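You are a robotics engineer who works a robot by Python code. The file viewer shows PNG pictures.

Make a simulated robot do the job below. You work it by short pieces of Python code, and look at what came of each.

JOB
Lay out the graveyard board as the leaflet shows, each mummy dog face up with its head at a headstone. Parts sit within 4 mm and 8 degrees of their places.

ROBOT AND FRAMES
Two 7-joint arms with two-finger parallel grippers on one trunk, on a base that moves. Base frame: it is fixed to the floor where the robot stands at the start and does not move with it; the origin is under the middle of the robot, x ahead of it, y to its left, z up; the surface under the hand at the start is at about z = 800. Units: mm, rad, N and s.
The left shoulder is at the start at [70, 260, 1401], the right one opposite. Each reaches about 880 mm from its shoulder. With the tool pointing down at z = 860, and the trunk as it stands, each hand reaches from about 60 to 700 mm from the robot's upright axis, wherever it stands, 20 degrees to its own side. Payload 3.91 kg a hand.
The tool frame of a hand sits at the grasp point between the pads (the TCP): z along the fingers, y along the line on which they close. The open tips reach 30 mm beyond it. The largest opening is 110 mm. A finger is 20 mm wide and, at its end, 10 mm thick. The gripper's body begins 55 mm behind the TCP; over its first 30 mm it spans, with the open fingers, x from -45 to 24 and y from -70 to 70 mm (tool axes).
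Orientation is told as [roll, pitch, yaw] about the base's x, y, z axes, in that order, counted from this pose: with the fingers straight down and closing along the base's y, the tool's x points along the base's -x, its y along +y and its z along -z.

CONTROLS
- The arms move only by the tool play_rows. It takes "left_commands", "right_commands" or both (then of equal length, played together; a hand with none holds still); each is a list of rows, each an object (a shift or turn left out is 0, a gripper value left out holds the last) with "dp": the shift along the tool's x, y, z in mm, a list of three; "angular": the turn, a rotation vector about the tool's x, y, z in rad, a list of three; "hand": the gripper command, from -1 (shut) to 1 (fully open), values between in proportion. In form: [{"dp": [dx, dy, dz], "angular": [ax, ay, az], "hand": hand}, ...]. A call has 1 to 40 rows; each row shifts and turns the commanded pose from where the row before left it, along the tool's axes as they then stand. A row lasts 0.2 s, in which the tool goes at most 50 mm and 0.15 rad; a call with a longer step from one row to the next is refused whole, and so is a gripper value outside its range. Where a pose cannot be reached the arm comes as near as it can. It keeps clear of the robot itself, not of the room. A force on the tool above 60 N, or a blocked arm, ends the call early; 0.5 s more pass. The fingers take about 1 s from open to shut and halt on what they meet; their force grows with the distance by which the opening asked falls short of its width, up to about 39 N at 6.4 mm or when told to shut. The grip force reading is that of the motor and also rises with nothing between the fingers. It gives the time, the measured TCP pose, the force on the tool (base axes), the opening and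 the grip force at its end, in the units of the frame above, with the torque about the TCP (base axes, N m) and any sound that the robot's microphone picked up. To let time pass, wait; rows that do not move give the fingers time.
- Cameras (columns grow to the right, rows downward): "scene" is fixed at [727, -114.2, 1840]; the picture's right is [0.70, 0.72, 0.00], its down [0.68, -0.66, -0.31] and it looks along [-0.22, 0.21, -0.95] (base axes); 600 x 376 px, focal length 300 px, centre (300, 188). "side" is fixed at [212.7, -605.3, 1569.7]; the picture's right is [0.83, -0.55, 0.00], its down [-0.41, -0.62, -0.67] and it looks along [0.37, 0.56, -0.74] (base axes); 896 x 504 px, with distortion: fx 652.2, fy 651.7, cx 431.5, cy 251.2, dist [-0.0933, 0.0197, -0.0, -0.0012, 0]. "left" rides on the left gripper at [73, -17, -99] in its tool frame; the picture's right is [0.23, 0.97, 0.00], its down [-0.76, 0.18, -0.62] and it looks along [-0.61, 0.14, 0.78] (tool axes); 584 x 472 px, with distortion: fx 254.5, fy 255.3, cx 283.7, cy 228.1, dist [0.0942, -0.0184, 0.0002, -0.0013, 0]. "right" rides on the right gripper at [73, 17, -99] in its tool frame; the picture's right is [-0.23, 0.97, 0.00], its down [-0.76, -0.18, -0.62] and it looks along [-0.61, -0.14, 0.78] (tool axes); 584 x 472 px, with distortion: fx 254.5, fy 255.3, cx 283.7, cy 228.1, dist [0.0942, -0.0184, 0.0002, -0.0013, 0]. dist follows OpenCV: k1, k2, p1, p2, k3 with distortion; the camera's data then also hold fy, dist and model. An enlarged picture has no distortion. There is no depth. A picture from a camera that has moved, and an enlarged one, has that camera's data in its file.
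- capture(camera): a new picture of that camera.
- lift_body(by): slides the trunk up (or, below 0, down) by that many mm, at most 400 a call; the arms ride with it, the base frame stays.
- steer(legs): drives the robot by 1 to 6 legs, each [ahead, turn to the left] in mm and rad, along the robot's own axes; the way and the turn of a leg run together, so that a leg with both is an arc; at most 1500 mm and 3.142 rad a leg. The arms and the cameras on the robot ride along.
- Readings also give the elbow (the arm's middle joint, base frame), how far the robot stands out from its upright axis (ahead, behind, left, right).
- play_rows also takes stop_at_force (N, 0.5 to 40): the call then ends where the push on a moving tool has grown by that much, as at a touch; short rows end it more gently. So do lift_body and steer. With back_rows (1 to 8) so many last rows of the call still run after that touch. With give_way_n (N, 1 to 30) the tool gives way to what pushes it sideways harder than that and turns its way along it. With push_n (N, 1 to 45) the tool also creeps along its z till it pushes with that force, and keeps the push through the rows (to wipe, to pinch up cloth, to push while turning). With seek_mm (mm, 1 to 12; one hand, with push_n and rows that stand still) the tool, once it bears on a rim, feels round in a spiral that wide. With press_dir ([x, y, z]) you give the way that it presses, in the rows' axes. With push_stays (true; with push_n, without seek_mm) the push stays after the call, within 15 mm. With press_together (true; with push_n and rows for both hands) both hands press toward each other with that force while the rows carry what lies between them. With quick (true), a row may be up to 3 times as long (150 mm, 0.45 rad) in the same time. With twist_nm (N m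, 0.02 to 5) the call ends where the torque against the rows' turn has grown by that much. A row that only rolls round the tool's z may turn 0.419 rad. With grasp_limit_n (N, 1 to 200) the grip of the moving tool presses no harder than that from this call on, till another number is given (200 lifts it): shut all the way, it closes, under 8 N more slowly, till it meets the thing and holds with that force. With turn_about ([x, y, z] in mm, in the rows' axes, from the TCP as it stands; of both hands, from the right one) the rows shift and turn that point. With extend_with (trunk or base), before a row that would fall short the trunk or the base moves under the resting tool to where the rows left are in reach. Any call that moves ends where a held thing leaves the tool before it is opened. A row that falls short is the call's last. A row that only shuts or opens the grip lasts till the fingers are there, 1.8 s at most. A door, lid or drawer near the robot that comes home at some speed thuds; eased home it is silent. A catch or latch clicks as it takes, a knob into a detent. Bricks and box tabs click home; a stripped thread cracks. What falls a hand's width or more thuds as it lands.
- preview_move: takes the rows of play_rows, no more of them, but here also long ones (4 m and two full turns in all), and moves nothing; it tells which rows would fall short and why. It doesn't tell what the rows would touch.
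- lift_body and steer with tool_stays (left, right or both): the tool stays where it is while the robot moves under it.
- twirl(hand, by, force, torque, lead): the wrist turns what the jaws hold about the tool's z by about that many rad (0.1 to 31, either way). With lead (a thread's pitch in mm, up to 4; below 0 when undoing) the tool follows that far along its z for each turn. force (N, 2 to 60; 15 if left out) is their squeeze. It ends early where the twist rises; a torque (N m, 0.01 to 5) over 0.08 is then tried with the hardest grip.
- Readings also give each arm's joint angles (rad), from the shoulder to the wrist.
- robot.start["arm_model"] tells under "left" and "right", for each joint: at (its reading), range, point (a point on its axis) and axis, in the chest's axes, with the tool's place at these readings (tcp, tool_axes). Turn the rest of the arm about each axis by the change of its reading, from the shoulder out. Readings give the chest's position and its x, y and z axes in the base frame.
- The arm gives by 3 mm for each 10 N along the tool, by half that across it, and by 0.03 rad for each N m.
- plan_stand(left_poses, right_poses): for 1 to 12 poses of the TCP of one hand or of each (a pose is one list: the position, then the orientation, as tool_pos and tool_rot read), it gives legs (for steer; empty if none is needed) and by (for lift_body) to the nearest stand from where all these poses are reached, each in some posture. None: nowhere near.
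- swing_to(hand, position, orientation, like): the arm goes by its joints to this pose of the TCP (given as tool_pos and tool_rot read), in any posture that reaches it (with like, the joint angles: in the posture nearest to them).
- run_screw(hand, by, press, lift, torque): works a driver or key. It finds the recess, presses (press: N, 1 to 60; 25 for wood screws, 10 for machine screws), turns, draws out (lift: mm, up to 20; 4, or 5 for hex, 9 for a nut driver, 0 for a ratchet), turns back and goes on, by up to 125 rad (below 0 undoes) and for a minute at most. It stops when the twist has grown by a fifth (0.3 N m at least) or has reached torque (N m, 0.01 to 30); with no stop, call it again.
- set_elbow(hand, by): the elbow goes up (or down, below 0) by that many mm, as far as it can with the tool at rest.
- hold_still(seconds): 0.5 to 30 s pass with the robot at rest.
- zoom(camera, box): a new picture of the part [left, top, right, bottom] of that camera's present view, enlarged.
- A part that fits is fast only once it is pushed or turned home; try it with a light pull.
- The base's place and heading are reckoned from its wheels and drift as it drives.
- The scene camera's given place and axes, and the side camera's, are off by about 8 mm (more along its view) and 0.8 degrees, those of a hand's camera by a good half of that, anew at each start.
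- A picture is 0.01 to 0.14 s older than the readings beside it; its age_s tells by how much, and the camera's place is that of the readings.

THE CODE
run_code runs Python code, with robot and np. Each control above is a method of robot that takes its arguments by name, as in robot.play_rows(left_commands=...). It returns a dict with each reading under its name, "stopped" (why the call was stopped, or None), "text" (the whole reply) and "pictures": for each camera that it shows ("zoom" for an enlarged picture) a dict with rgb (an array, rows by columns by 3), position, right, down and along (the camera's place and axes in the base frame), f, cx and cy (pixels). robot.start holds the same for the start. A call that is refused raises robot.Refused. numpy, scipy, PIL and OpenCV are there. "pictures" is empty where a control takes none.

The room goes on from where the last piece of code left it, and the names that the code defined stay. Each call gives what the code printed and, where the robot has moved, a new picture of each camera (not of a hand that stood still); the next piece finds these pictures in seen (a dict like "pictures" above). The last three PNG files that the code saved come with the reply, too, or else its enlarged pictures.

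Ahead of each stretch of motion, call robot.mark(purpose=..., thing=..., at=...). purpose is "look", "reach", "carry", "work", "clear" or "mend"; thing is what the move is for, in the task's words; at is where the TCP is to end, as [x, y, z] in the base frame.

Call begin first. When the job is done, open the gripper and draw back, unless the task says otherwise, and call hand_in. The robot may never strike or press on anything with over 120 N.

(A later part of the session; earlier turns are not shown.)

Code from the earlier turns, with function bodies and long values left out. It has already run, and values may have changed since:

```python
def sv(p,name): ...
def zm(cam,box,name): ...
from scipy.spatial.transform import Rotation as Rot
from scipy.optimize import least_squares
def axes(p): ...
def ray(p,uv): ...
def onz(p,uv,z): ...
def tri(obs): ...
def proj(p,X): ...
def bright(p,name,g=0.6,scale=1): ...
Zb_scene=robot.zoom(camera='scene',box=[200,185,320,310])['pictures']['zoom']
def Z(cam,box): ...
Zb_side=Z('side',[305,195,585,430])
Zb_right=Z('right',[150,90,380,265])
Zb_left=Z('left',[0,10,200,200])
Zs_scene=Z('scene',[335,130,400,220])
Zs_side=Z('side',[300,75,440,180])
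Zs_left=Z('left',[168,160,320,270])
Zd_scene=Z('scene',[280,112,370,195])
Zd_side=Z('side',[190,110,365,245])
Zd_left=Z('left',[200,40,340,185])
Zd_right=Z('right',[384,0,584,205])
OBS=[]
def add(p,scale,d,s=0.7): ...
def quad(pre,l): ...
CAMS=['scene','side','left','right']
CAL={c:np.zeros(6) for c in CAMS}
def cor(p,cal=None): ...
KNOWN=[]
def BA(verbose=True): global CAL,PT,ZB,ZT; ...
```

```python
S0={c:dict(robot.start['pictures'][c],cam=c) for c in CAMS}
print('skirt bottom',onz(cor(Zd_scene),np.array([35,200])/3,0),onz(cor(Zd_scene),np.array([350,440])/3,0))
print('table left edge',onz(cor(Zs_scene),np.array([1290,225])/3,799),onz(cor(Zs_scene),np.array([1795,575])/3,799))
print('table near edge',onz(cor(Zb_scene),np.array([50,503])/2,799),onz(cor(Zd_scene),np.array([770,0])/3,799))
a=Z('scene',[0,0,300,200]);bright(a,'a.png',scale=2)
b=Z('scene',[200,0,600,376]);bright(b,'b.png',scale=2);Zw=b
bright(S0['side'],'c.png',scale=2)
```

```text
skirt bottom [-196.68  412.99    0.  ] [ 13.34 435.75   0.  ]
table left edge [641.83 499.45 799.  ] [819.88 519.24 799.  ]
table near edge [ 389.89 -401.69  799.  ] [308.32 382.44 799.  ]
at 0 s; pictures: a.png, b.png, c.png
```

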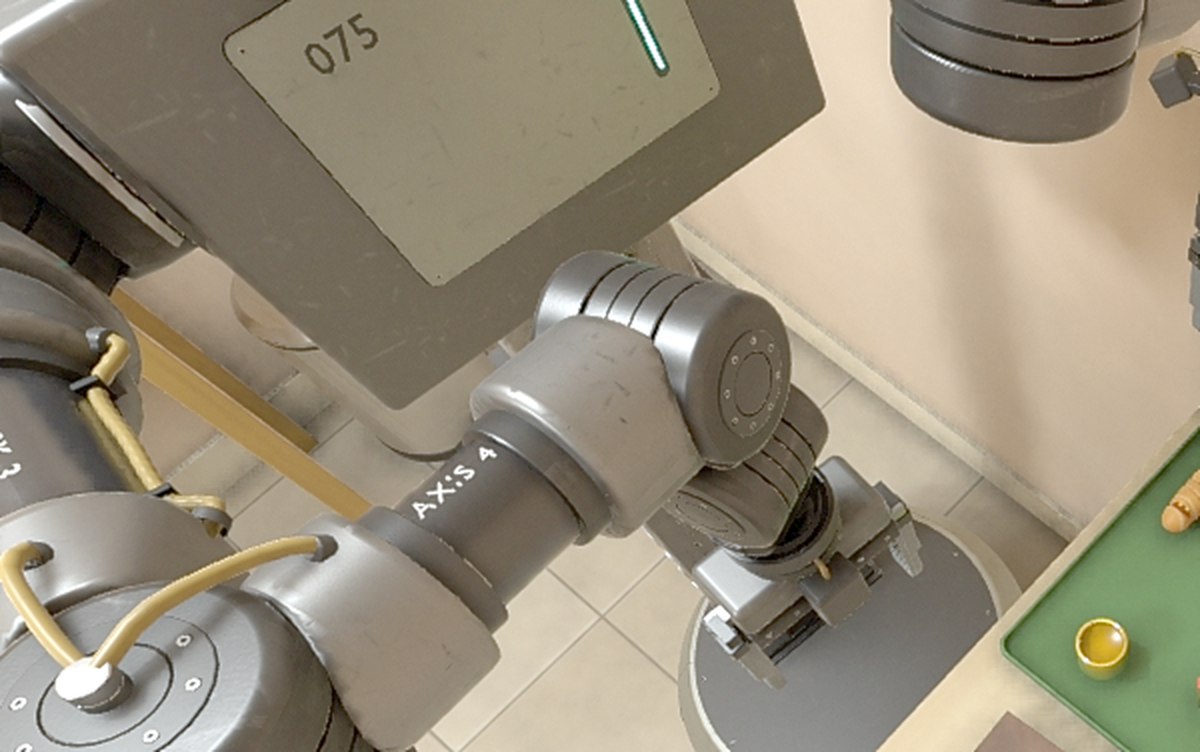

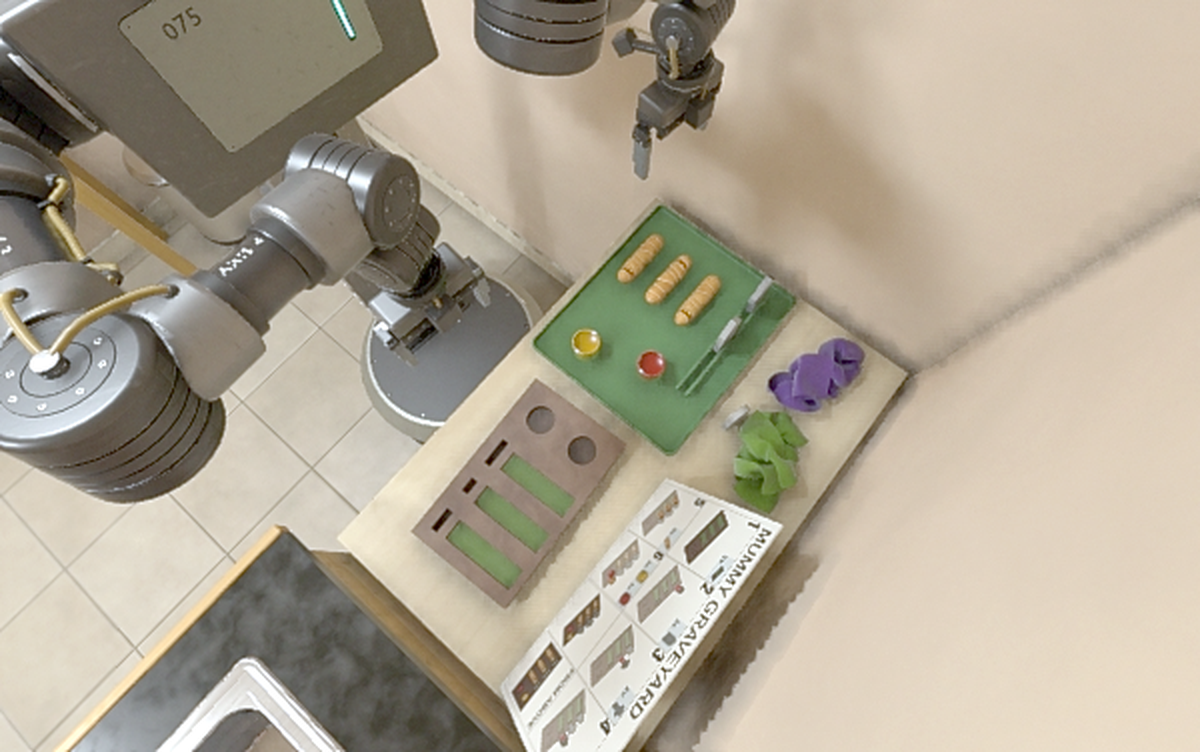

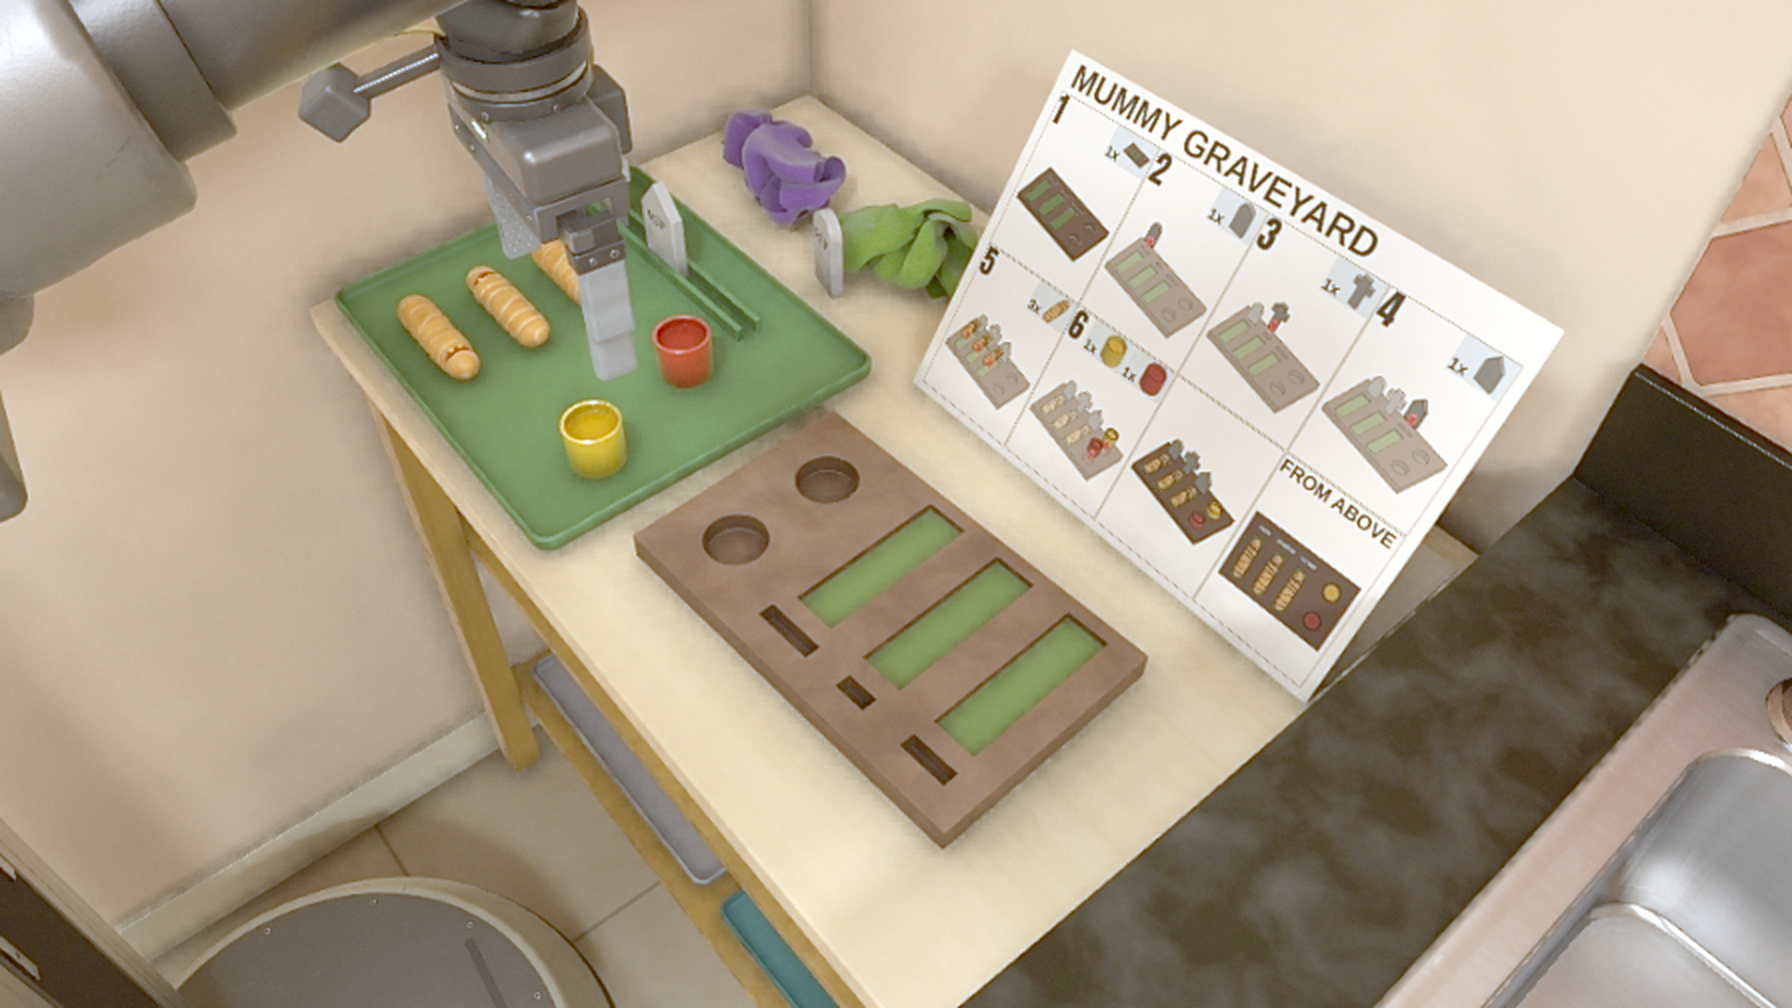

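```python
R0=np.diag([-1.,1,-1])
def Rof(rpy): return Rot.from_euler('xyz',rpy).as_matrix()@R0
def Rz(a): return Rot.from_euler('z',a).as_matrix()
d2r=np.pi/180
POSES={'round':[721,224,885,81.7],'s1':[497,-253,892,99],'cross':[597,417,900,96],'s2':[486,-183,900,99],'point':[606,327,890,96],'s3':[475,-114,890,99],
'd1':[384,331,836,96],'g1':[587,-239,856,9],'d2':[449,344,836,96],'g2':[576,-169,856,189],'d3':[521,345,836,96],'g3':[564,-99,856,9],'y':[400,150,860,9],'h':[480,-20,870,9]}
print(robot.plan_stand(left_poses=[[*v[:3],0,0,v[3]*d2r] for v in list(POSES.values())[:12]]))
for hd in [-25,-30,-35,-40,-45,-50]:
    r=robot.plan_stand(left_poses=[[*map(float,Rz(-hd*d2r)@np.array(v[:3])),0,0,(v[3]-hd)*d2r] for v in list(POSES.values())[:12]])
    print(hd,r)
print(robot.preview_move(left_commands=[{'dp':[-100,0,100]},{'dp':[0,-200,0]}]))
```

```text
{'stopped': None, 'text': 'legs: [[0.0, -1.107], [167.7, 0.0], [0.0, 0.583]]\nby: -100.0', 'legs': [[0.0, -1.107], [167.7, 0.0], [0.0, 0.583]], 'by': -100.0, 'pictures': {}}
-25 {'stopped': None, 'text': 'legs: [[0.0, -0.262]]\nby: -200.0', 'legs': [[0.0, -0.262]], 'by': -200.0, 'pictures': {}}
-30 {'stopped': None, 'text': 'legs: [[0.0, -0.785], [106.1, 0.0], [0.0, 0.785]]\nby: -100.0', 'legs': [[0.0, -0.785], [106.1, 0.0], [0.0, 0.785]], 'by': -100.0, 'pictures': {}}
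-35 {'stopped': None, 'text': 'legs: [[0.0, -0.262]]\nby: -100.0', 'legs': [[0.0, -0.262]], 'by': -100.0, 'pictures': {}}
-40 {'stopped': None, 'text': 'legs: []\nby: -200.0', 'legs': [], 'by': -200.0, 'pictures': {}}
-45 {'stopped': None, 'text': 'legs: []\nby: -200.0', 'legs': [], 'by': -200.0, 'pictures': {}}
-50 {'stopped': None, 'text': 'legs: []\nby: -100.0', 'legs': [], 'by': -100.0, 'pictures': {}}
{'stopped': None, 'text': 'left hand would fall short: row 1, 2 (row 1: joint 3, 7 at its end (1 is at the shoulder); short by 60.0 mm and 0.0 rad; another posture of the arm reaches the last pose; with extend_with the robot looks for a place from which the rows are in reach)', 'left hand would fall short': 'row 1, 2 (row 1: joint 3, 7 at its end (1 is at the shoulder); short by 60.0 mm and 0.0 rad; another posture of the arm reaches the last pose; with extend_with the robot looks for a place from which the rows are in reach)', 'pictures': {}}
at 0 s; pictures: scene, side
```

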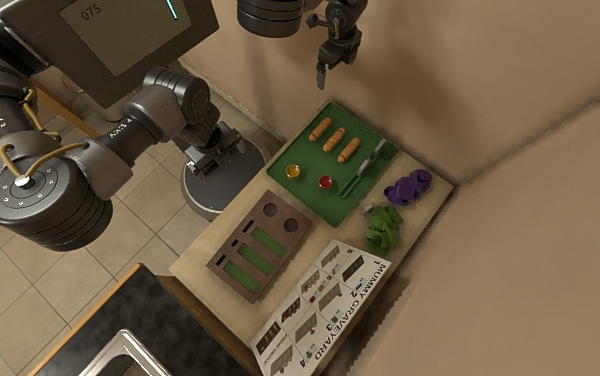

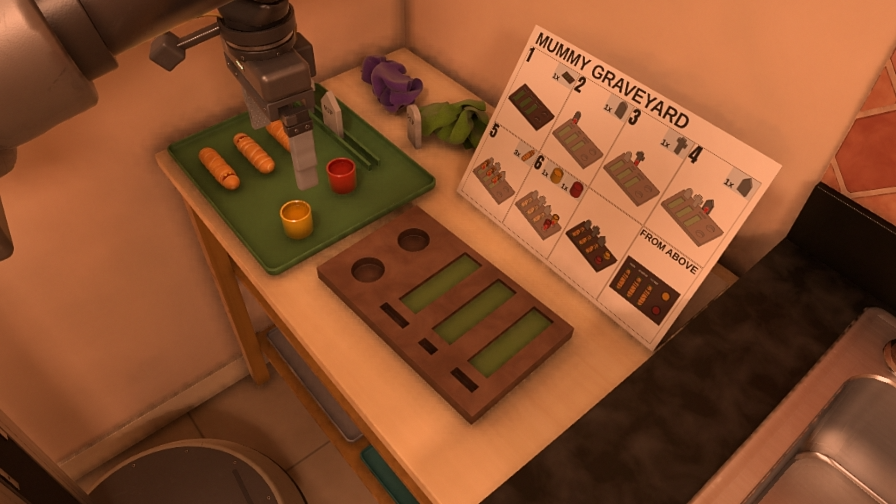

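```python
AM=robot.start['arm_model']
def rv(a,t):
    K=np.array([[0,-a[2],a[1]],[a[2],0,-a[0]],[-a[1],a[0],0]]);return np.eye(3)+np.sin(t)*K+(1-np.cos(t))*K@K
for h in AM:
    for k in ['at','range','point','axis','tcp','tool_axes']: AM[h][k]=np.array(AM[h][k],float)
    AM[h]['axis']/=np.linalg.norm(AM[h]['axis'],axis=1)[:,None]
def fk(q,h='left'):
    m=AM[h];R=np.eye(3);t=np.zeros(3);P=[];A=[]
    for i in range(7):
        p=m['point'][i];a=m['axis'][i];P.append(R@p+t);A.append(R@a)
        Ri=rv(a,q[i]-m['at'][i]);t=t+R@(p-Ri@p);R=R@Ri
    return R@m['tcp']+t,R@m['tool_axes'].T,np.array(P),np.array(A)
def ik(p,R,q0,h='left',n=60,lim=True):
    q=np.array(q0,float);rg=AM[h]['range']
    for _ in range(n):
        x,Rx,P,A=fk(q,h);e=np.r_[p-x,200*Rot.from_matrix(R@Rx.T).as_rotvec()]
        if np.linalg.norm(e)<.2: return q,True
        J=np.r_[np.cross(A,x-P).T,200*A.T];dq=J.T@np.linalg.solve(J@J.T+25*np.eye(6),e)
        q=q+dq*min(1,.5/np.abs(dq).max())
        if lim: q[:6]=np.clip(q[:6],rg[:6,0]+.03,rg[:6,1]-.03)
    return q,False
rng=np.random.default_rng(0)
def sols(v,hd,cz,bx=(0,0),N=40,h='left'):
    c=np.array([bx[0],bx[1],cz]);p=Rz(-hd*d2r)@(np.array(v[:3])-c);R=Rof([0,0,(v[3]-hd)*d2r]);out=[];rg=AM[h]['range']
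    for _ in range(N):
        q,ok=ik(p,R,rng.uniform(rg[:,0],rg[:,1]),h)
        if ok:
            q[6]=(q[6]+np.pi)%(2*np.pi)-np.pi;P=fk(q,h)[2]@Rz(hd*d2r).T+c;out.append((q,P[3],P[4]))
    out.sort(key=lambda s:s[0][2]);o2=[]
    for s in out:
        if not o2 or np.linalg.norm(s[1]-o2[-1][1])>50:o2.append(s)
    return o2
for n in ['round','s1','cross','d1','d3','g1','y']:
    print(n)
    for q,e,w in sols(POSES[n],-45,1300): print('  ',q,e.round(),w.round(),'wall',round(446+.108*e[0]-e[1]),round(446+.108*w[0]-w[1]))
```

```text
round
   [ 1.81  1.36 -2.54  1.44 -0.85  0.14 -2.39] [ 564.  322. 1299.] [ 713.  217. 1152.] wall 185 306
   [ 0.56  1.39 -0.88  1.36 -1.23 -0.09 -2.61] [ 540.  348. 1232.] [ 725.  229. 1152.] wall 156 295
   [-1.12  1.91  0.18  1.48 -0.61  0.22 -2.25] [ 577.  294. 1329.] [ 706.  215. 1151.] wall 214 307
   [ 1.25  0.41  1.76  1.29  1.44 -0.27 -1.08] [ 583.   40. 1188.] [ 738.  212. 1150.] wall 469 314
   [ 1.67  0.6   2.32  1.46  0.78  0.17 -1.45] [ 610.   86. 1310.] [ 708.  227. 1151.] wall 426 295
   [ 1.83  0.73  2.54  1.5   0.44  0.26 -1.65] [ 610.  133. 1345.] [ 701.  225. 1150.] wall 378 296
s1
   [ 1.73  0.17 -2.49  1.6  -0.68  0.13 -0.78] [ 532.  -97. 1334.] [ 489. -247. 1159.] wall 601 746
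   [ 1.61  0.28 -2.22  1.57 -0.93  0.04 -0.91] [ 552.  -71. 1297.] [ 494. -251. 1159.] wall 577 751
   [ 1.44  0.36 -1.87  1.52 -1.22 -0.11 -1.04] [ 563.  -45. 1242.] [ 505. -256. 1159.] wall 552 756
cross
   [ 1.96  2.07 -2.15  1.55 -1.34 -0.18 -2.74] [ 379.  477. 1225.] [ 601.  430. 1166.] wall 10 81
   [ 1.42  1.93 -2.05  1.62 -0.95  0.02 -2.57] [ 413.  469. 1303.] [ 596.  415. 1167.] wall 21 95
   [ 0.71  1.86 -1.73  1.67 -0.56  0.14 -2.39] [ 457.  436. 1357.] [ 590.  408. 1167.] wall 59 101
   [ 0.13  1.86 -1.42  1.68 -0.28  0.18 -2.26] [ 492.  401. 1380.] [ 587.  407. 1166.] wall 98 102
   [-1.07  2.06 -1.    1.67  0.54  0.14 -1.87] [ 579.  279. 1359.] [ 587.  413. 1167.] wall 229 97
   [-1.08  1.04  1.    1.53 -1.42 -0.23 -2.77] [ 375.  474. 1206.] [ 602.  434. 1165.] wall 12 77
   [ 2.94  1.25  1.89  1.69 -0.1   0.2  -2.17] [ 514.  376. 1387.] [ 585.  407. 1166.] wall 126 102
   [ 1.2   0.81  1.97  1.53  1.44 -0.24 -1.48] [ 597.  187. 1203.] [ 616.  417. 1165.] wall 323 95
   [ 2.71  1.22  1.98  1.69  0.04  0.2  -2.11] [ 530.  355. 1387.] [ 585.  408. 1166.] wall 149 101
   [ 1.28  0.83  2.    1.55  1.35 -0.19 -1.51] [ 600.  190. 1221.] [ 611.  418. 1166.] wall 321 94
   [ 2.55  1.2   2.04  1.69  0.15  0.19 -2.05] [ 542.  338. 1385.] [ 585.  409. 1166.] wall 166 100
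   [ 1.44  0.88  2.06  1.58  1.18 -0.09 -1.58] [ 605.  202. 1258.] [ 603.  418. 1167.] wall 310 93
   [ 2.18  1.12  2.13  1.67  0.44  0.16 -1.92] [ 571.  294. 1368.] [ 586.  412. 1166.] wall 214 98
d1
   [ 0.99  1.76 -2.54  2.21 -0.03 -0.54 -2.39] [ 458.  441. 1308.] [ 408.  363. 1093.] wall 55 128
   [ 1.81  2.35 -2.52  2.2  -0.99 -0.57 -2.5 ] [ 261.  504. 1215.] [ 406.  367. 1091.] wall -29 123
   [ 2.    2.54 -2.38  2.19 -1.32 -0.6  -2.53] [ 213.  485. 1155.] [ 405.  369. 1090.] wall -16 120
   [-0.3   1.66 -1.46  2.21  0.22 -0.54 -2.35] [ 505.  400. 1303.] [ 409.  362. 1093.] wall 100 128
   [-1.12  0.59  0.77  2.19 -1.35 -0.61 -2.53] [ 209.  482. 1149.] [ 405.  370. 1090.] wall -14 120
   [ 2.94  1.48  1.6   2.21  0.21 -0.54 -2.36] [ 503.  402. 1303.] [ 409.  362. 1093.] wall 98 128
   [ 0.97  0.77  2.5   2.19  1.44 -0.62 -2.23] [ 569.  190. 1133.] [ 416.  362. 1089.] wall 318 129
   [ 1.85  1.39  2.51  2.21  0.42 -0.54 -2.33] [ 537.  363. 1289.] [ 410.  361. 1092.] wall 141 129
d3
   [ 2.23  2.29 -2.37  1.82 -1.42 -0.47 -2.58] [ 325.  466. 1139.] [ 536.  376. 1095.] wall 15 128
   [ 1.09  1.78 -2.18  1.91 -0.49 -0.2  -2.28] [ 460.  439. 1309.] [ 532.  356. 1102.] wall 56 147
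   [ 0.17  1.73 -1.49  1.91 -0.25 -0.18 -2.19] [ 499.  404. 1329.] [ 531.  354. 1102.] wall 96 149
   [-1.07  1.91 -0.69  1.92  0.21 -0.18 -2.02] [ 565.  316. 1331.] [ 532.  352. 1102.] wall 191 151
   [-1.06  0.95  0.71  1.85 -1.24 -0.39 -2.53] [ 344.  478. 1180.] [ 535.  371. 1098.] wall 6 133
   [ 2.9   1.4   1.97  1.92 -0.16 -0.17 -2.16] [ 515.  387. 1334.] [ 531.  353. 1102.] wall 115 150
   [ 1.05  0.59  2.13  1.82  1.44 -0.47 -1.61] [ 576.  121. 1137.] [ 556.  350. 1095.] wall 388 156
   [ 2.58  1.36  2.2   1.92 -0.06 -0.17 -2.12] [ 530.  369. 1336.] [ 531.  353. 1102.] wall 134 150
   [ 1.21  0.68  2.25  1.85  1.22 -0.39 -1.67] [ 595.  138. 1184.] [ 549.  351. 1098.] wall 372 154
   [ 1.63  0.97  2.46  1.9   0.66 -0.23 -1.85] [ 602.  224. 1287.] [ 537.  352. 1101.] wall 287 152
g1
   [ 1.62  0.25 -2.54  1.32 -0.64  0.25 -2.6 ] [ 550.  -74. 1293.] [ 569. -232. 1121.] wall 580 739
   [ 1.26  0.42 -1.62  1.14 -1.29 -0.18 -3.07] [ 564.  -17. 1190.] [ 601. -238. 1122.] wall 524 749
   [ 0.54  0.06 -0.28  1.32  0.64 -1.89  0.55] [398. -13. 991.] [ 519. -211. 1021.] wall 502 713
   [ 0.61 -0.12  0.42  1.21 -1.1  -1.95  1.72] [ 379.  -59. 1008.] [ 587. -167. 1018.] wall 546 676
   [ 1.62 -0.31  2.54  1.32  0.64  0.25 -1.74] [ 424. -193. 1293.] [ 581. -221. 1121.] wall 685 729
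y
   [ 1.39  1.22 -2.54  2.45 -0.67 -0.83 -2.93] [ 578.  284. 1248.] [ 457.  147. 1102.] wall 224 349
   [ 0.8   1.33 -1.75  2.46 -1.01 -0.81 -2.86] [ 547.  330. 1211.] [ 455.  143. 1104.] wall 175 352
   [-0.02  1.22 -0.67  2.48 -1.44 -0.76 -2.8 ] [ 494.  366. 1150.] [ 452.  140. 1106.] wall 133 355
   [-0.52  0.78 -0.46  2.48  1.44 -1.9   0.35] [ 332.  397. 1044.] [ 328.  164. 1025.] wall 85 318
   [-0.61  0.49 -0.1   2.46  1.06 -1.96  0.29] [ 240.  375. 1007.] [ 329.  159. 1021.] wall 96 322
   [ 1.24  0.19  2.36  2.47  1.37 -0.77  2.93] [ 540.  -40. 1160.] [ 450.  169. 1106.] wall 545 325
   [ 1.37  0.33  2.54  2.46  1.07 -0.8   2.98] [ 572.   -8. 1204.] [ 453.  167. 1104.] wall 516 328
at 0 s; pictures: none, as the robot has not moved
```

```python
def best_in(v,hd,cz,bx=(0,0)):
    c=np.array([bx[0],bx[1],cz]);p=Rz(-hd*d2r)@(np.array(v[:3])-c);R=Rof([0,0,(v[3]-hd)*d2r]);rg=AM['left']['range'];best=None
    az=np.arctan2(p[1]-260,p[0]-70)
    for q1 in [0.9,1.3,1.7]:
      for q3 in [1.9,2.2,2.45]:
        q,ok=ik(p,R,[q1,np.clip(az-.5,-.3,1.3),q3,1.6,1.0,0,-1.])
        if ok and q[2]>0.8 and abs(q[5])<1.3:
            q[6]=(q[6]+np.pi)%(2*np.pi)-np.pi
            m=np.minimum(q-rg[:,0],rg[:,1]-q)[:6].min()
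            if best is None or m>best[0]: best=(m,q,(fk(q)[2]@Rz(hd*d2r).T+c)[3])
    return best
for hd,cz,bx in [(-55,1400,(0,0)),(-65,1400,(0,0)),(-75,1400,(0,0))]:
    print(hd,cz,bx)
    for n in POSES:
        for dz in [0,130] if n in('s1','cross','y') else [0]:
            v=np.array(POSES[n],float);v[2]+=dz
            b=best_in(v,hd,cz,bx);print('  ',n,dz,None if b is None else (round(b[0],2),b[1],b[2].round()))
print(onz(cor(S0['scene']),(95,118),0),onz(cor(S0['scene']),(110,146),0))
print('leaflet',tri([(cor(S0['side']),(536,25)),(cor(Zw),(391,262))]),tri([(cor(S0['side']),(457,191)),(cor(Zw),(333,239))]))
```

```text
-55 1400 (0, 0)
   round 0 (np.float64(0.31), array([ 1.1 ,  0.71,  2.25,  1.14,  1.1 , -0.17, -1.11]), array([ 604.,   54., 1261.]))
   s1 0 (np.float64(0.04), array([ 1.5 , -0.37,  2.49,  1.55,  0.62, -0.05, -0.08]), array([ 362., -268., 1349.]))
   s1 130 None
   cross 0 (np.float64(0.03), array([ 0.72,  1.01,  2.54,  1.22,  1.24, -0.31, -1.32]), array([ 583.,  197., 1245.]))
   cross 130 (np.float64(0.33), array([ 1.62,  1.19,  1.96,  1.59,  1.14,  0.01, -1.71]), array([ 616.,  204., 1394.]))
   s2 0 (np.float64(0.05), array([ 1.5 , -0.36,  2.47,  1.79,  0.67, -0.24, -0.23]), array([ 366., -267., 1350.]))
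   point 0 (np.float64(0.2), array([ 0.9 ,  0.78,  2.32,  1.43,  1.27, -0.42, -1.26]), array([ 590.,  104., 1226.]))
   s3 0 (np.float64(0.1), array([ 1.43, -0.29,  2.46,  1.93,  0.7 , -0.42, -0.39]), array([ 386., -256., 1325.]))
   d1 0 (np.float64(0.03), array([ 2.02,  1.9 ,  2.54,  1.86,  0.19, -0.43, -2.43]), array([ 477.,  387., 1316.]))
   g1 0 (np.float64(0.2), array([ 1.31, -0.2 ,  2.24,  1.2 ,  0.81, -0.  , -1.54]), array([ 417., -230., 1284.]))
   d2 0 (np.float64(0.03), array([ 0.53,  0.61,  2.54,  1.61,  1.41, -0.79, -1.5 ]), array([ 516.,  117., 1128.]))
   g2 0 (np.float64(0.06), array([ 1.41, -0.09,  2.5 ,  1.47,  0.62, -0.08,  1.27]), array([ 451., -220., 1314.]))
   d3 0 (np.float64(0.03), array([ 0.68,  0.72,  2.54,  1.47,  1.23, -0.59, -1.34]), array([ 555.,  121., 1172.]))
   g3 0 (np.float64(0.25), array([ 1.28, -0.15,  2.26,  1.62,  0.85, -0.32, -1.91]), array([ 430., -219., 1274.]))
   y 0 (np.float64(0.03), array([ 0.93,  0.25,  2.54,  2.13,  1.27, -0.92, -3.01]), array([ 502.,  -69., 1164.]))
   y 130 None
   h 0 (np.float64(0.22), array([ 1.25, -0.17,  2.34,  1.99,  0.9 , -0.6 , -2.19]), array([ 420., -219., 1260.]))
-65 1400 (0, 0)
   round 0 (np.float64(0.21), array([ 0.85,  0.89,  2.35,  1.08,  1.2 , -0.29, -1.1 ]), array([ 609.,   38., 1238.]))
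   s1 0 (np.float64(0.14), array([ 1.46, -0.24,  2.42,  1.7 ,  0.71, -0.21, -0.13]), array([ 358., -316., 1337.]))
   s1 130 (np.float64(0.14), array([ 1.79, -0.26,  2.41,  2.  ,  0.77, -0.1 , -0.31]), array([ 350., -319., 1458.]))
   cross 0 (np.float64(0.14), array([ 1.8 ,  1.75,  2.42,  1.27,  0.5 ,  0.22, -1.94]), array([ 565.,  275., 1357.]))
   cross 130 (np.float64(0.31), array([ 1.64,  1.48,  1.92,  1.47,  1.15,  0.05, -1.72]), array([ 612.,  202., 1390.]))
   s2 0 (np.float64(0.18), array([ 1.42, -0.23,  2.37,  1.91,  0.81, -0.39, -0.3 ]), array([ 362., -312., 1322.]))
   point 0 (np.float64(0.03), array([ 0.54,  0.92,  2.54,  1.31,  1.38, -0.52, -1.23]), array([ 585.,   98., 1201.]))
   s3 0 (np.float64(0.23), array([ 1.3 , -0.17,  2.32,  2.02,  0.92, -0.57, -0.47]), array([ 378., -296., 1280.]))
   d1 0 (np.float64(0.03), array([ 1.89,  2.06,  2.54,  1.77,  0.34, -0.34, -2.44]), array([ 487.,  344., 1316.]))
   g1 0 (np.float64(0.32), array([ 1.28, -0.08,  2.19,  1.37,  0.89, -0.17, -1.6 ]), array([ 412., -279., 1272.]))
   d2 0 (np.float64(0.03), array([ 1.9 ,  1.95,  2.54,  1.66,  0.3 , -0.2 , -2.29]), array([ 519.,  319., 1325.]))
   g2 0 (np.float64(0.03), array([ 1.4 ,  0.1 ,  2.53,  1.6 ,  0.63, -0.2 ,  1.17]), array([ 471., -260., 1312.]))
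   d3 0 (np.float64(0.03), array([ 1.95,  1.86,  2.54,  1.52,  0.24, -0.06, -2.16]), array([ 545.,  294., 1330.]))
   g3 0 (np.float64(0.39), array([ 1.17, -0.02,  2.17,  1.71,  1.02, -0.47, -1.96]), array([ 428., -255., 1238.]))
   y 0 (np.float64(0.03), array([ 2.24,  1.9 ,  2.54,  2.14, -0.05, -0.78,  2.63]), array([ 544.,  281., 1293.]))
   y 130 None
   h 0 (np.float64(0.28), array([ 1.11, -0.  ,  2.29,  2.04,  1.12, -0.72, -2.32]), array([ 426., -243., 1214.]))
-75 1400 (0, 0)
   round 0 (np.float64(0.03), array([ 0.39,  0.98,  2.54,  0.91,  1.32, -0.5 , -0.96]), array([ 596.,   34., 1209.]))
   s1 0 (np.float64(0.28), array([ 1.36, -0.13,  2.27,  1.81,  0.9 , -0.37, -0.17]), array([ 341., -359., 1300.]))
   s1 130 (np.float64(0.28), array([ 1.73, -0.09,  2.28,  2.13,  0.88, -0.21, -0.44]), array([ 358., -367., 1438.]))
   cross 0 (np.float64(0.3), array([ 1.85,  2.  ,  2.27,  1.06,  0.65,  0.3 , -1.84]), array([ 549.,  247., 1332.]))
   cross 130 (np.float64(0.36), array([ 1.46,  1.8 ,  2.17,  1.3 ,  1.1 ,  0.15, -1.71]), array([ 591.,  202., 1395.]))
   s2 0 (np.float64(0.29), array([ 1.26, -0.11,  2.19,  1.99,  1.08, -0.54, -0.38]), array([ 346., -347., 1267.]))
   point 0 (np.float64(0.17), array([ 1.8 ,  1.82,  2.4 ,  1.37,  0.53,  0.12, -1.86]), array([ 592.,  194., 1352.]))
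   s3 0 (np.float64(0.31), array([ 1.17,  0.  ,  2.26,  2.08,  1.15, -0.68, -0.62]), array([ 382., -322., 1233.]))
   d1 0 (np.float64(0.16), array([ 1.87,  2.21,  2.41,  1.64,  0.5 , -0.24, -2.37]), array([ 494.,  292., 1307.]))
   g1 0 (np.float64(0.43), array([ 1.2 ,  0.06,  2.14,  1.48,  1.  , -0.32, -1.66]), array([ 406., -320., 1248.]))
   d2 0 (np.float64(0.16), array([ 1.88,  2.11,  2.41,  1.52,  0.46, -0.11, -2.23]), array([ 521.,  270., 1313.]))
   g2 0 (np.float64(0.03), array([ 1.36,  0.31,  2.54,  1.69,  0.69, -0.29,  1.07]), array([ 487., -295., 1300.]))
   d3 0 (np.float64(0.1), array([ 1.89,  2.04,  2.47,  1.38,  0.38,  0.03, -2.11]), array([ 541.,  252., 1318.]))
   g3 0 (np.float64(0.32), array([ 1.11,  0.2 ,  2.24,  1.77,  1.09, -0.55, -2.09]), array([ 448., -283., 1220.]))
   y 0 (np.float64(0.03), array([ 2.02,  1.99,  2.54,  2.09,  0.25, -0.68,  2.53]), array([ 560.,  225., 1304.]))
   y 130 (np.float64(0.04), array([ 1.61,  1.69,  2.45,  2.47,  0.89, -0.68,  2.27]), array([ 614.,  157., 1374.]))
   h 0 (np.float64(0.18), array([ 1.01,  0.25,  2.38,  2.06,  1.26, -0.78, -2.52]), array([ 454., -254., 1187.]))
[-1059.29  -376.14     0.  ] [-802.36 -420.98   -0.  ]
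leaflet (array([ 858.4 ,   84.45, 1064.12]), [0.9076950568293086, 0.9076950568296323]) (array([708.28,  67.38, 803.41]), [0.5665513067509709, 0.5665513067508993])
at 0 s; pictures: none, as the robot has not moved
```

```python
def rvN(a,t):
    K=np.array([[0,-a[2],a[1]],[a[2],0,-a[0]],[-a[1],a[0],0]]);return np.eye(3)+np.sin(t)[:,None,None]*K+(1-np.cos(t))[:,None,None]*(K@K)
def sample(N):
    m=AM['left'];rg=m['range'];q=rng.uniform(rg[:,0],rg[:,1],(N,7));q[:,3]=rng.uniform(.7,2.51,N);q[:,0]=rng.uniform(-.3,2.6,N)
    R=np.tile(np.eye(3),(N,1,1));t=np.zeros((N,3))
    def step(i,R,t):
        p=m['point'][i];Ri=rvN(m['axis'][i],q[:,i]-m['at'][i]);return R@Ri,t+np.einsum('nij,nj->ni',R,p-Ri@p)
    for i in range(4):
        if i==3: el=R@m['point'][3]+t
        R,t=step(i,R,t)
    u=R[:,2,:] # up in local
    a5,a6,a7=m['axis'][4:7]
    # a5.(R6 a7)=a5.u
    A=a5@a7;B=a5@np.cross(a6,a7);ph=np.arctan2(A,B);s=np.clip(u@a5/np.hypot(A,B),-1,1)
    d6=np.arcsin(s)-ph if B>0 else (np.pi-np.arcsin(s)-ph+np.pi)%(2*np.pi)-np.pi
    w=rvN(a6,d6)@a7;wp=w-np.outer(w@a5,a5);up=u-np.outer(u@a5,a5)
    d5=np.arctan2(np.cross(wp,up)@a5,(wp*up).sum(1));q[:,4]=(m['at'][4]+d5+np.pi)%(2*np.pi)-np.pi;q[:,5]=m['at'][5]+d6
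    for i in (4,5): R,t=step(i,R,t)
    x=R@m['tcp']+t;mg=np.minimum(q-rg[:,0],rg[:,1]-q)[:,:6].min(1);k=(mg>0)&(x[:,2]<-150)
    return q[k],x[k],el[k],mg[k]
SS=[np.concatenate(z) for z in zip(*[sample(500000) for _ in range(10)])]
print(len(SS[0]))
q,x,el,mg=SS
rad=np.hypot(x[:,0]-70,x[:,1]-260);be=np.degrees(np.arctan2(x[:,1]-260,x[:,0]-70))
for fam,k0 in [('in',q[:,2]>.8)]:
  for dz in [-560,-480,-400,-320]:
    print(fam,dz,'bearing',list(range(-10,140,10)))
    k1=k0&(abs(x[:,2]-dz)<12)
    for r in range(200,640,50):
        k2=k1&(abs(rad-r)<12);b=be[k2];m_=mg[k2]
        print(r,' '.join('%3d'%(100*m_[abs(b-bb)<2.5].max(initial=0)) for bb in range(-10,140,10)))
```

```text
1696008
in -560 bearing [-10, 0, 10, 20, 30, 40, 50, 60, 70, 80, 90, 100, 110, 120, 130]
200   0   0   1  10  18  21  32  24  20  13  30  41  38  49  47
250   0   0   6  10  20  29  34  27  23  18  37  47  53  53  59
300   0   0   7  15  30  33  36  33  28  23  32  44  54  58  65
350   0   2  12  21  34  41  40  35  29  23  33  48  57  63  66
400   0   0  16  25  36  43  41  38  34  28  38  48  60  65  67
450   0  10  22  30  43  44  42  40  39  31  34  51  61  70  63
500   5  18  30  42  47  45  62  58  59  62  59  59  61  65  54
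550   3   0   9   0   0   0   0  67  67  67  64  64  59  56  38
600   0   0   0   0   0   0   0   0   0   0   0   0   0   0   0
in -480 bearing [-10, 0, 10, 20, 30, 40, 50, 60, 70, 80, 90, 100, 110, 120, 130]
200   0   0   4  16  23  25  23  18  13  23  26  28  28  28  28
250   0   0   7  17  27  33  30  27  22  31  37  37  39  40  40
300   0   0   5  17  28  35  33  31  28  35  46  51  52  50  55
350   0   0  11  19  33  39  31  33  31  35  46  61  62  65  65
400   0   3  11  26  36  40  39  36  34  32  48  62  70  71  61
450   0   5  17  29  40  43  38  39  36  32  48  62  72  72  61
500   0  10  24  35  43  41  41  39  33  31  43  65  73  68  61
550   7  21  35  43  43  41  38  39  45  45  45  63  73  68  57
600   0   0   0   0   0   0   0  48  46  51  29  55  27  17  17
in -400 bearing [-10, 0, 10, 20, 30, 40, 50, 60, 70, 80, 90, 100, 110, 120, 130]
200   0   0   4   5   3   3   6   5   6   7   7   8   7   6   6
250   0   0   5  17  18  21  20  18  19  20  20  20  19  20  20
300   0   0   8  18  30  35  36  33  35  35  33  34  34  36  35
350   0   0   9  24  34  38  40  41  42  44  50  49  50  52  42
400   0   1   9  25  34  38  42  42  45  48  61  66  64  52  42
450   0   3  13  28  39  40  44  42  44  48  68  73  63  50  43
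500   0   6  20  33  42  42  42  42  43  45  65  72  58  46  43
550   1  15  30  41  38  42  41  41  40  43  63  72  55  48  45
600  10  26  36  39  35  37  34  34  32  29  60  70  52  45  43
in -320 bearing [-10, 0, 10, 20, 30, 40, 50, 60, 70, 80, 90, 100, 110, 120, 130]
200   0   0   0   0   0   0   0   0   0   0   0   0   0   0   0
250   0   0   1   2   2   4   3   5   5   4   3   3   3   2   1
300   0   0  10  18  19  18  20  19  19  19  19  20  20  19  15
350   0   0   9  24  33  37  34  38  35  36  37  37  36  36  16
400   0   0   9  22  39  47  49  49  54  56  54  53  50  40  16
450   0   2  15  29  40  46  49  52  60  69  72  61  47  31  22
500   0   6  19  35  44  44  49  50  57  67  71  58  45  21  27
550   0   7  28  38  40  43  44  48  53  66  69  55  31  23  28
600   6  22  32  36  36  40  40  40  46  60  63  43  25  28  30
at 0 s; pictures: none, as the robot has not moved
```

```python
def T(*a): 
    X,r=tri([(cor(p),np.array(uv)/s) for p,s,uv in a]);return X,np.array(r)
print('yellow rim',T((Zd_scene,3,(465,800)),(Zd_side,2,(1037,760)),(Zd_right,3,(641,692)),(Zb_left,2,(640,336))))
print('red rim',T((Zd_scene,3,(908,947)),(Zd_side,2,(1374,435)),(Zd_right,3,(843,1139))))
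print('hole N',T((Zb_scene,2,(662,150)),(Zb_side,2,(566,319)),(Zb_right,2,(847,341))))
print('hole F',T((Zb_scene,2,(786,242)),(Zb_side,2,(760,193)),(Zb_right,2,(921,560))))
print('cloth tip',T((Zs_scene,3,(1041,935)),(Zs_left,3,(540,1000))))
print('round top',T((Zs_side,2,(1295,292)),(Zs_left,3,(190,1163)),(Zs_scene,3,(910,965))))
for a,b in [((371,800),(559,800))]: print('cup dia',np.linalg.norm(onz(cor(Zd_scene),np.array(a)/3,853)-onz(cor(Zd_scene),np.array(b)/3,853)))
print('hole dia',np.linalg.norm(onz(cor(Zb_side),np.array((494,322))/2,ZB)-onz(cor(Zb_side),np.array((638,316))/2,ZB)))
def depth(p,s,uv,X):
    o,d=ray(cor(p),np.array(uv)/s);t=(X[:2]-o[:2])@d[:2]/(d[:2]@d[:2]);return (o+t*d)
print('slot floor',depth(Zb_side,2,(945,765),PT['B_s1FL']),depth(Zb_side,2,(809,641),PT['B_s2FL']),depth(Zb_right,2,(512,398),PT['B_s3FR']))
print('grave floor',depth(Zb_side,2,(1273,489),PT['B_g1FL']),depth(Zb_right,2,(692,721),PT['B_g3FR']))
```

```text
yellow rim (array([440.53, 132.78, 844.36]), array([0.4 , 0.45, 0.58, 0.62]))
red rim (array([550.89, 187.12, 844.49]), array([0.1 , 0.5 , 0.42]))
hole N (array([484.92, -19.81, 822.58]), array([0.28, 0.4 , 0.45]))
hole F (array([574.61,  -5.53, 822.62]), array([0.17, 0.33, 0.27]))
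cloth tip (array([737.01, 272.7 , 807.55]), array([0.08, 0.08]))
round top (array([718.14, 222.11, 881.81]), array([4.35, 4.58, 7.91]))
cup dia 49.04463231051369
hole dia 50.612719213197565
slot floor [ 500.79 -232.36  804.63] [ 490.3  -169.38  804.15] [ 485.44 -137.77  805.61]
grave floor [ 650.68 -210.15  815.69] [ 634.13 -105.91  816.21]
at 0 s; pictures: none, as the robot has not moved
```

```python
robot.mark(purpose='reach',thing='round headstone',at=[720,224,885])
r=robot.steer(legs=[[-55,-66*d2r]]);print(r['text']);LAST=r
```

```text
time_s: 4.5
left_tool_pos: [442.3, -176.8, 1150.9]
left_tool_rot: [0.001, 0.0, -1.127]
left_force: [-0.3, 0.1, 0.1]
left_ft_torque: [-0.01, 0.05, -0.01]
left_grip_width: 110.0
left_grasp_force: 0.1
left_joint angles: [2.11, -0.288, 2.304, 2.307, 0.827, 0.052, 2.871]
left_elbow: [285.0, -257.9, 1574.4]
right_tool_pos: [71.0, -341.9, 1145.1]
right_tool_rot: [0.0, -0.002, -1.127]
right_force: [0.4, -0.6, 0.8]
right_ft_torque: [0.0, -0.04, 0.02]
right_grip_width: 109.9
right_grasp_force: 0.1
right_joint angles: [1.751, 0.119, -1.751, 2.142, -1.342, 0.066, -2.698]
right_elbow: [-101.3, -491.9, 1464.2]
trunk travel left (down, up): [-911.0, 29.0]
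robot x, y, heading: [-44.7, 28.9, -1.124]
stands out: [517.0, 284.0, 421.0, 348.0]
chest position: [-43.9, 27.5, 1401.7]
chest axes: [[0.4293, -0.9032, -0.0003], [0.9032, 0.4293, -0.0003], [0.0004, -0.0001, 1.0]]
at 5 s; pictures: scene, right, left, side
```

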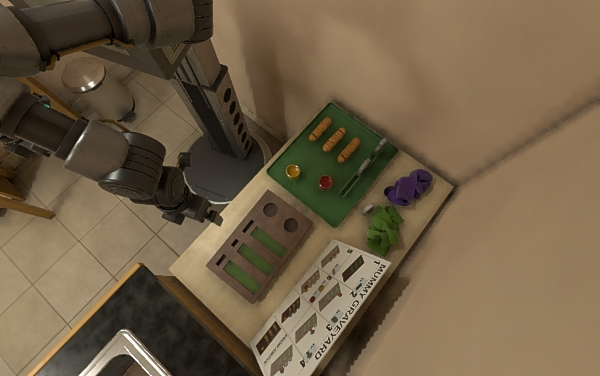

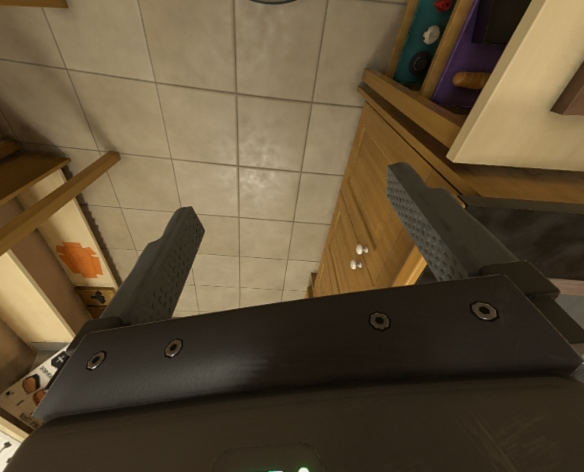

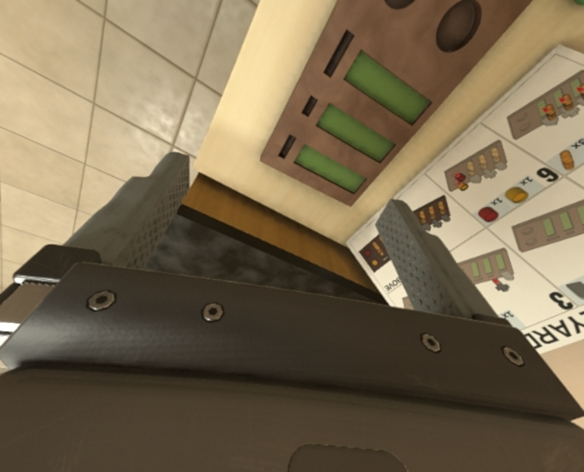

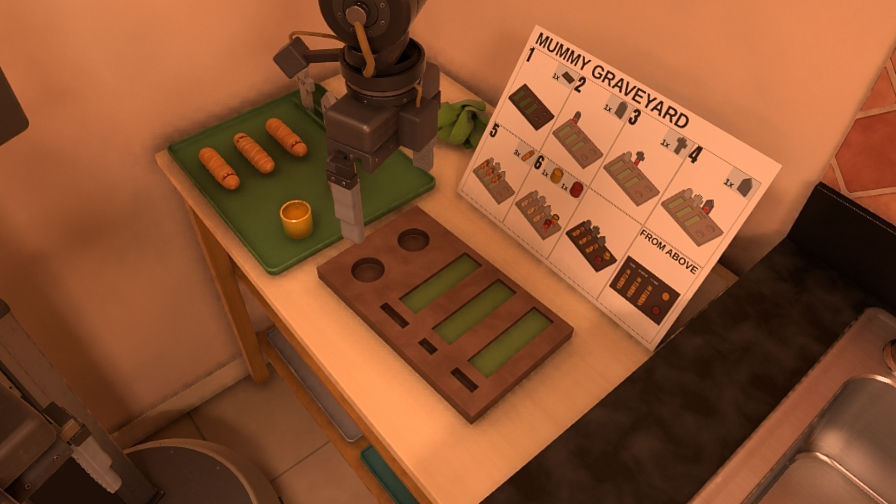

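```python
L1=Z('left',[250,10,490,215]);L1['new']=1;bright(L1,'a.png',scale=2)
G1_side=Z('side',[270,30,450,250]);bright(G1_side,'b.png',scale=2)
LF=Z('left',[60,130,540,380]);bright(LF,'c.png',scale=2)
```

```text
at 5 s; pictures: a.png, b.png, c.png
```

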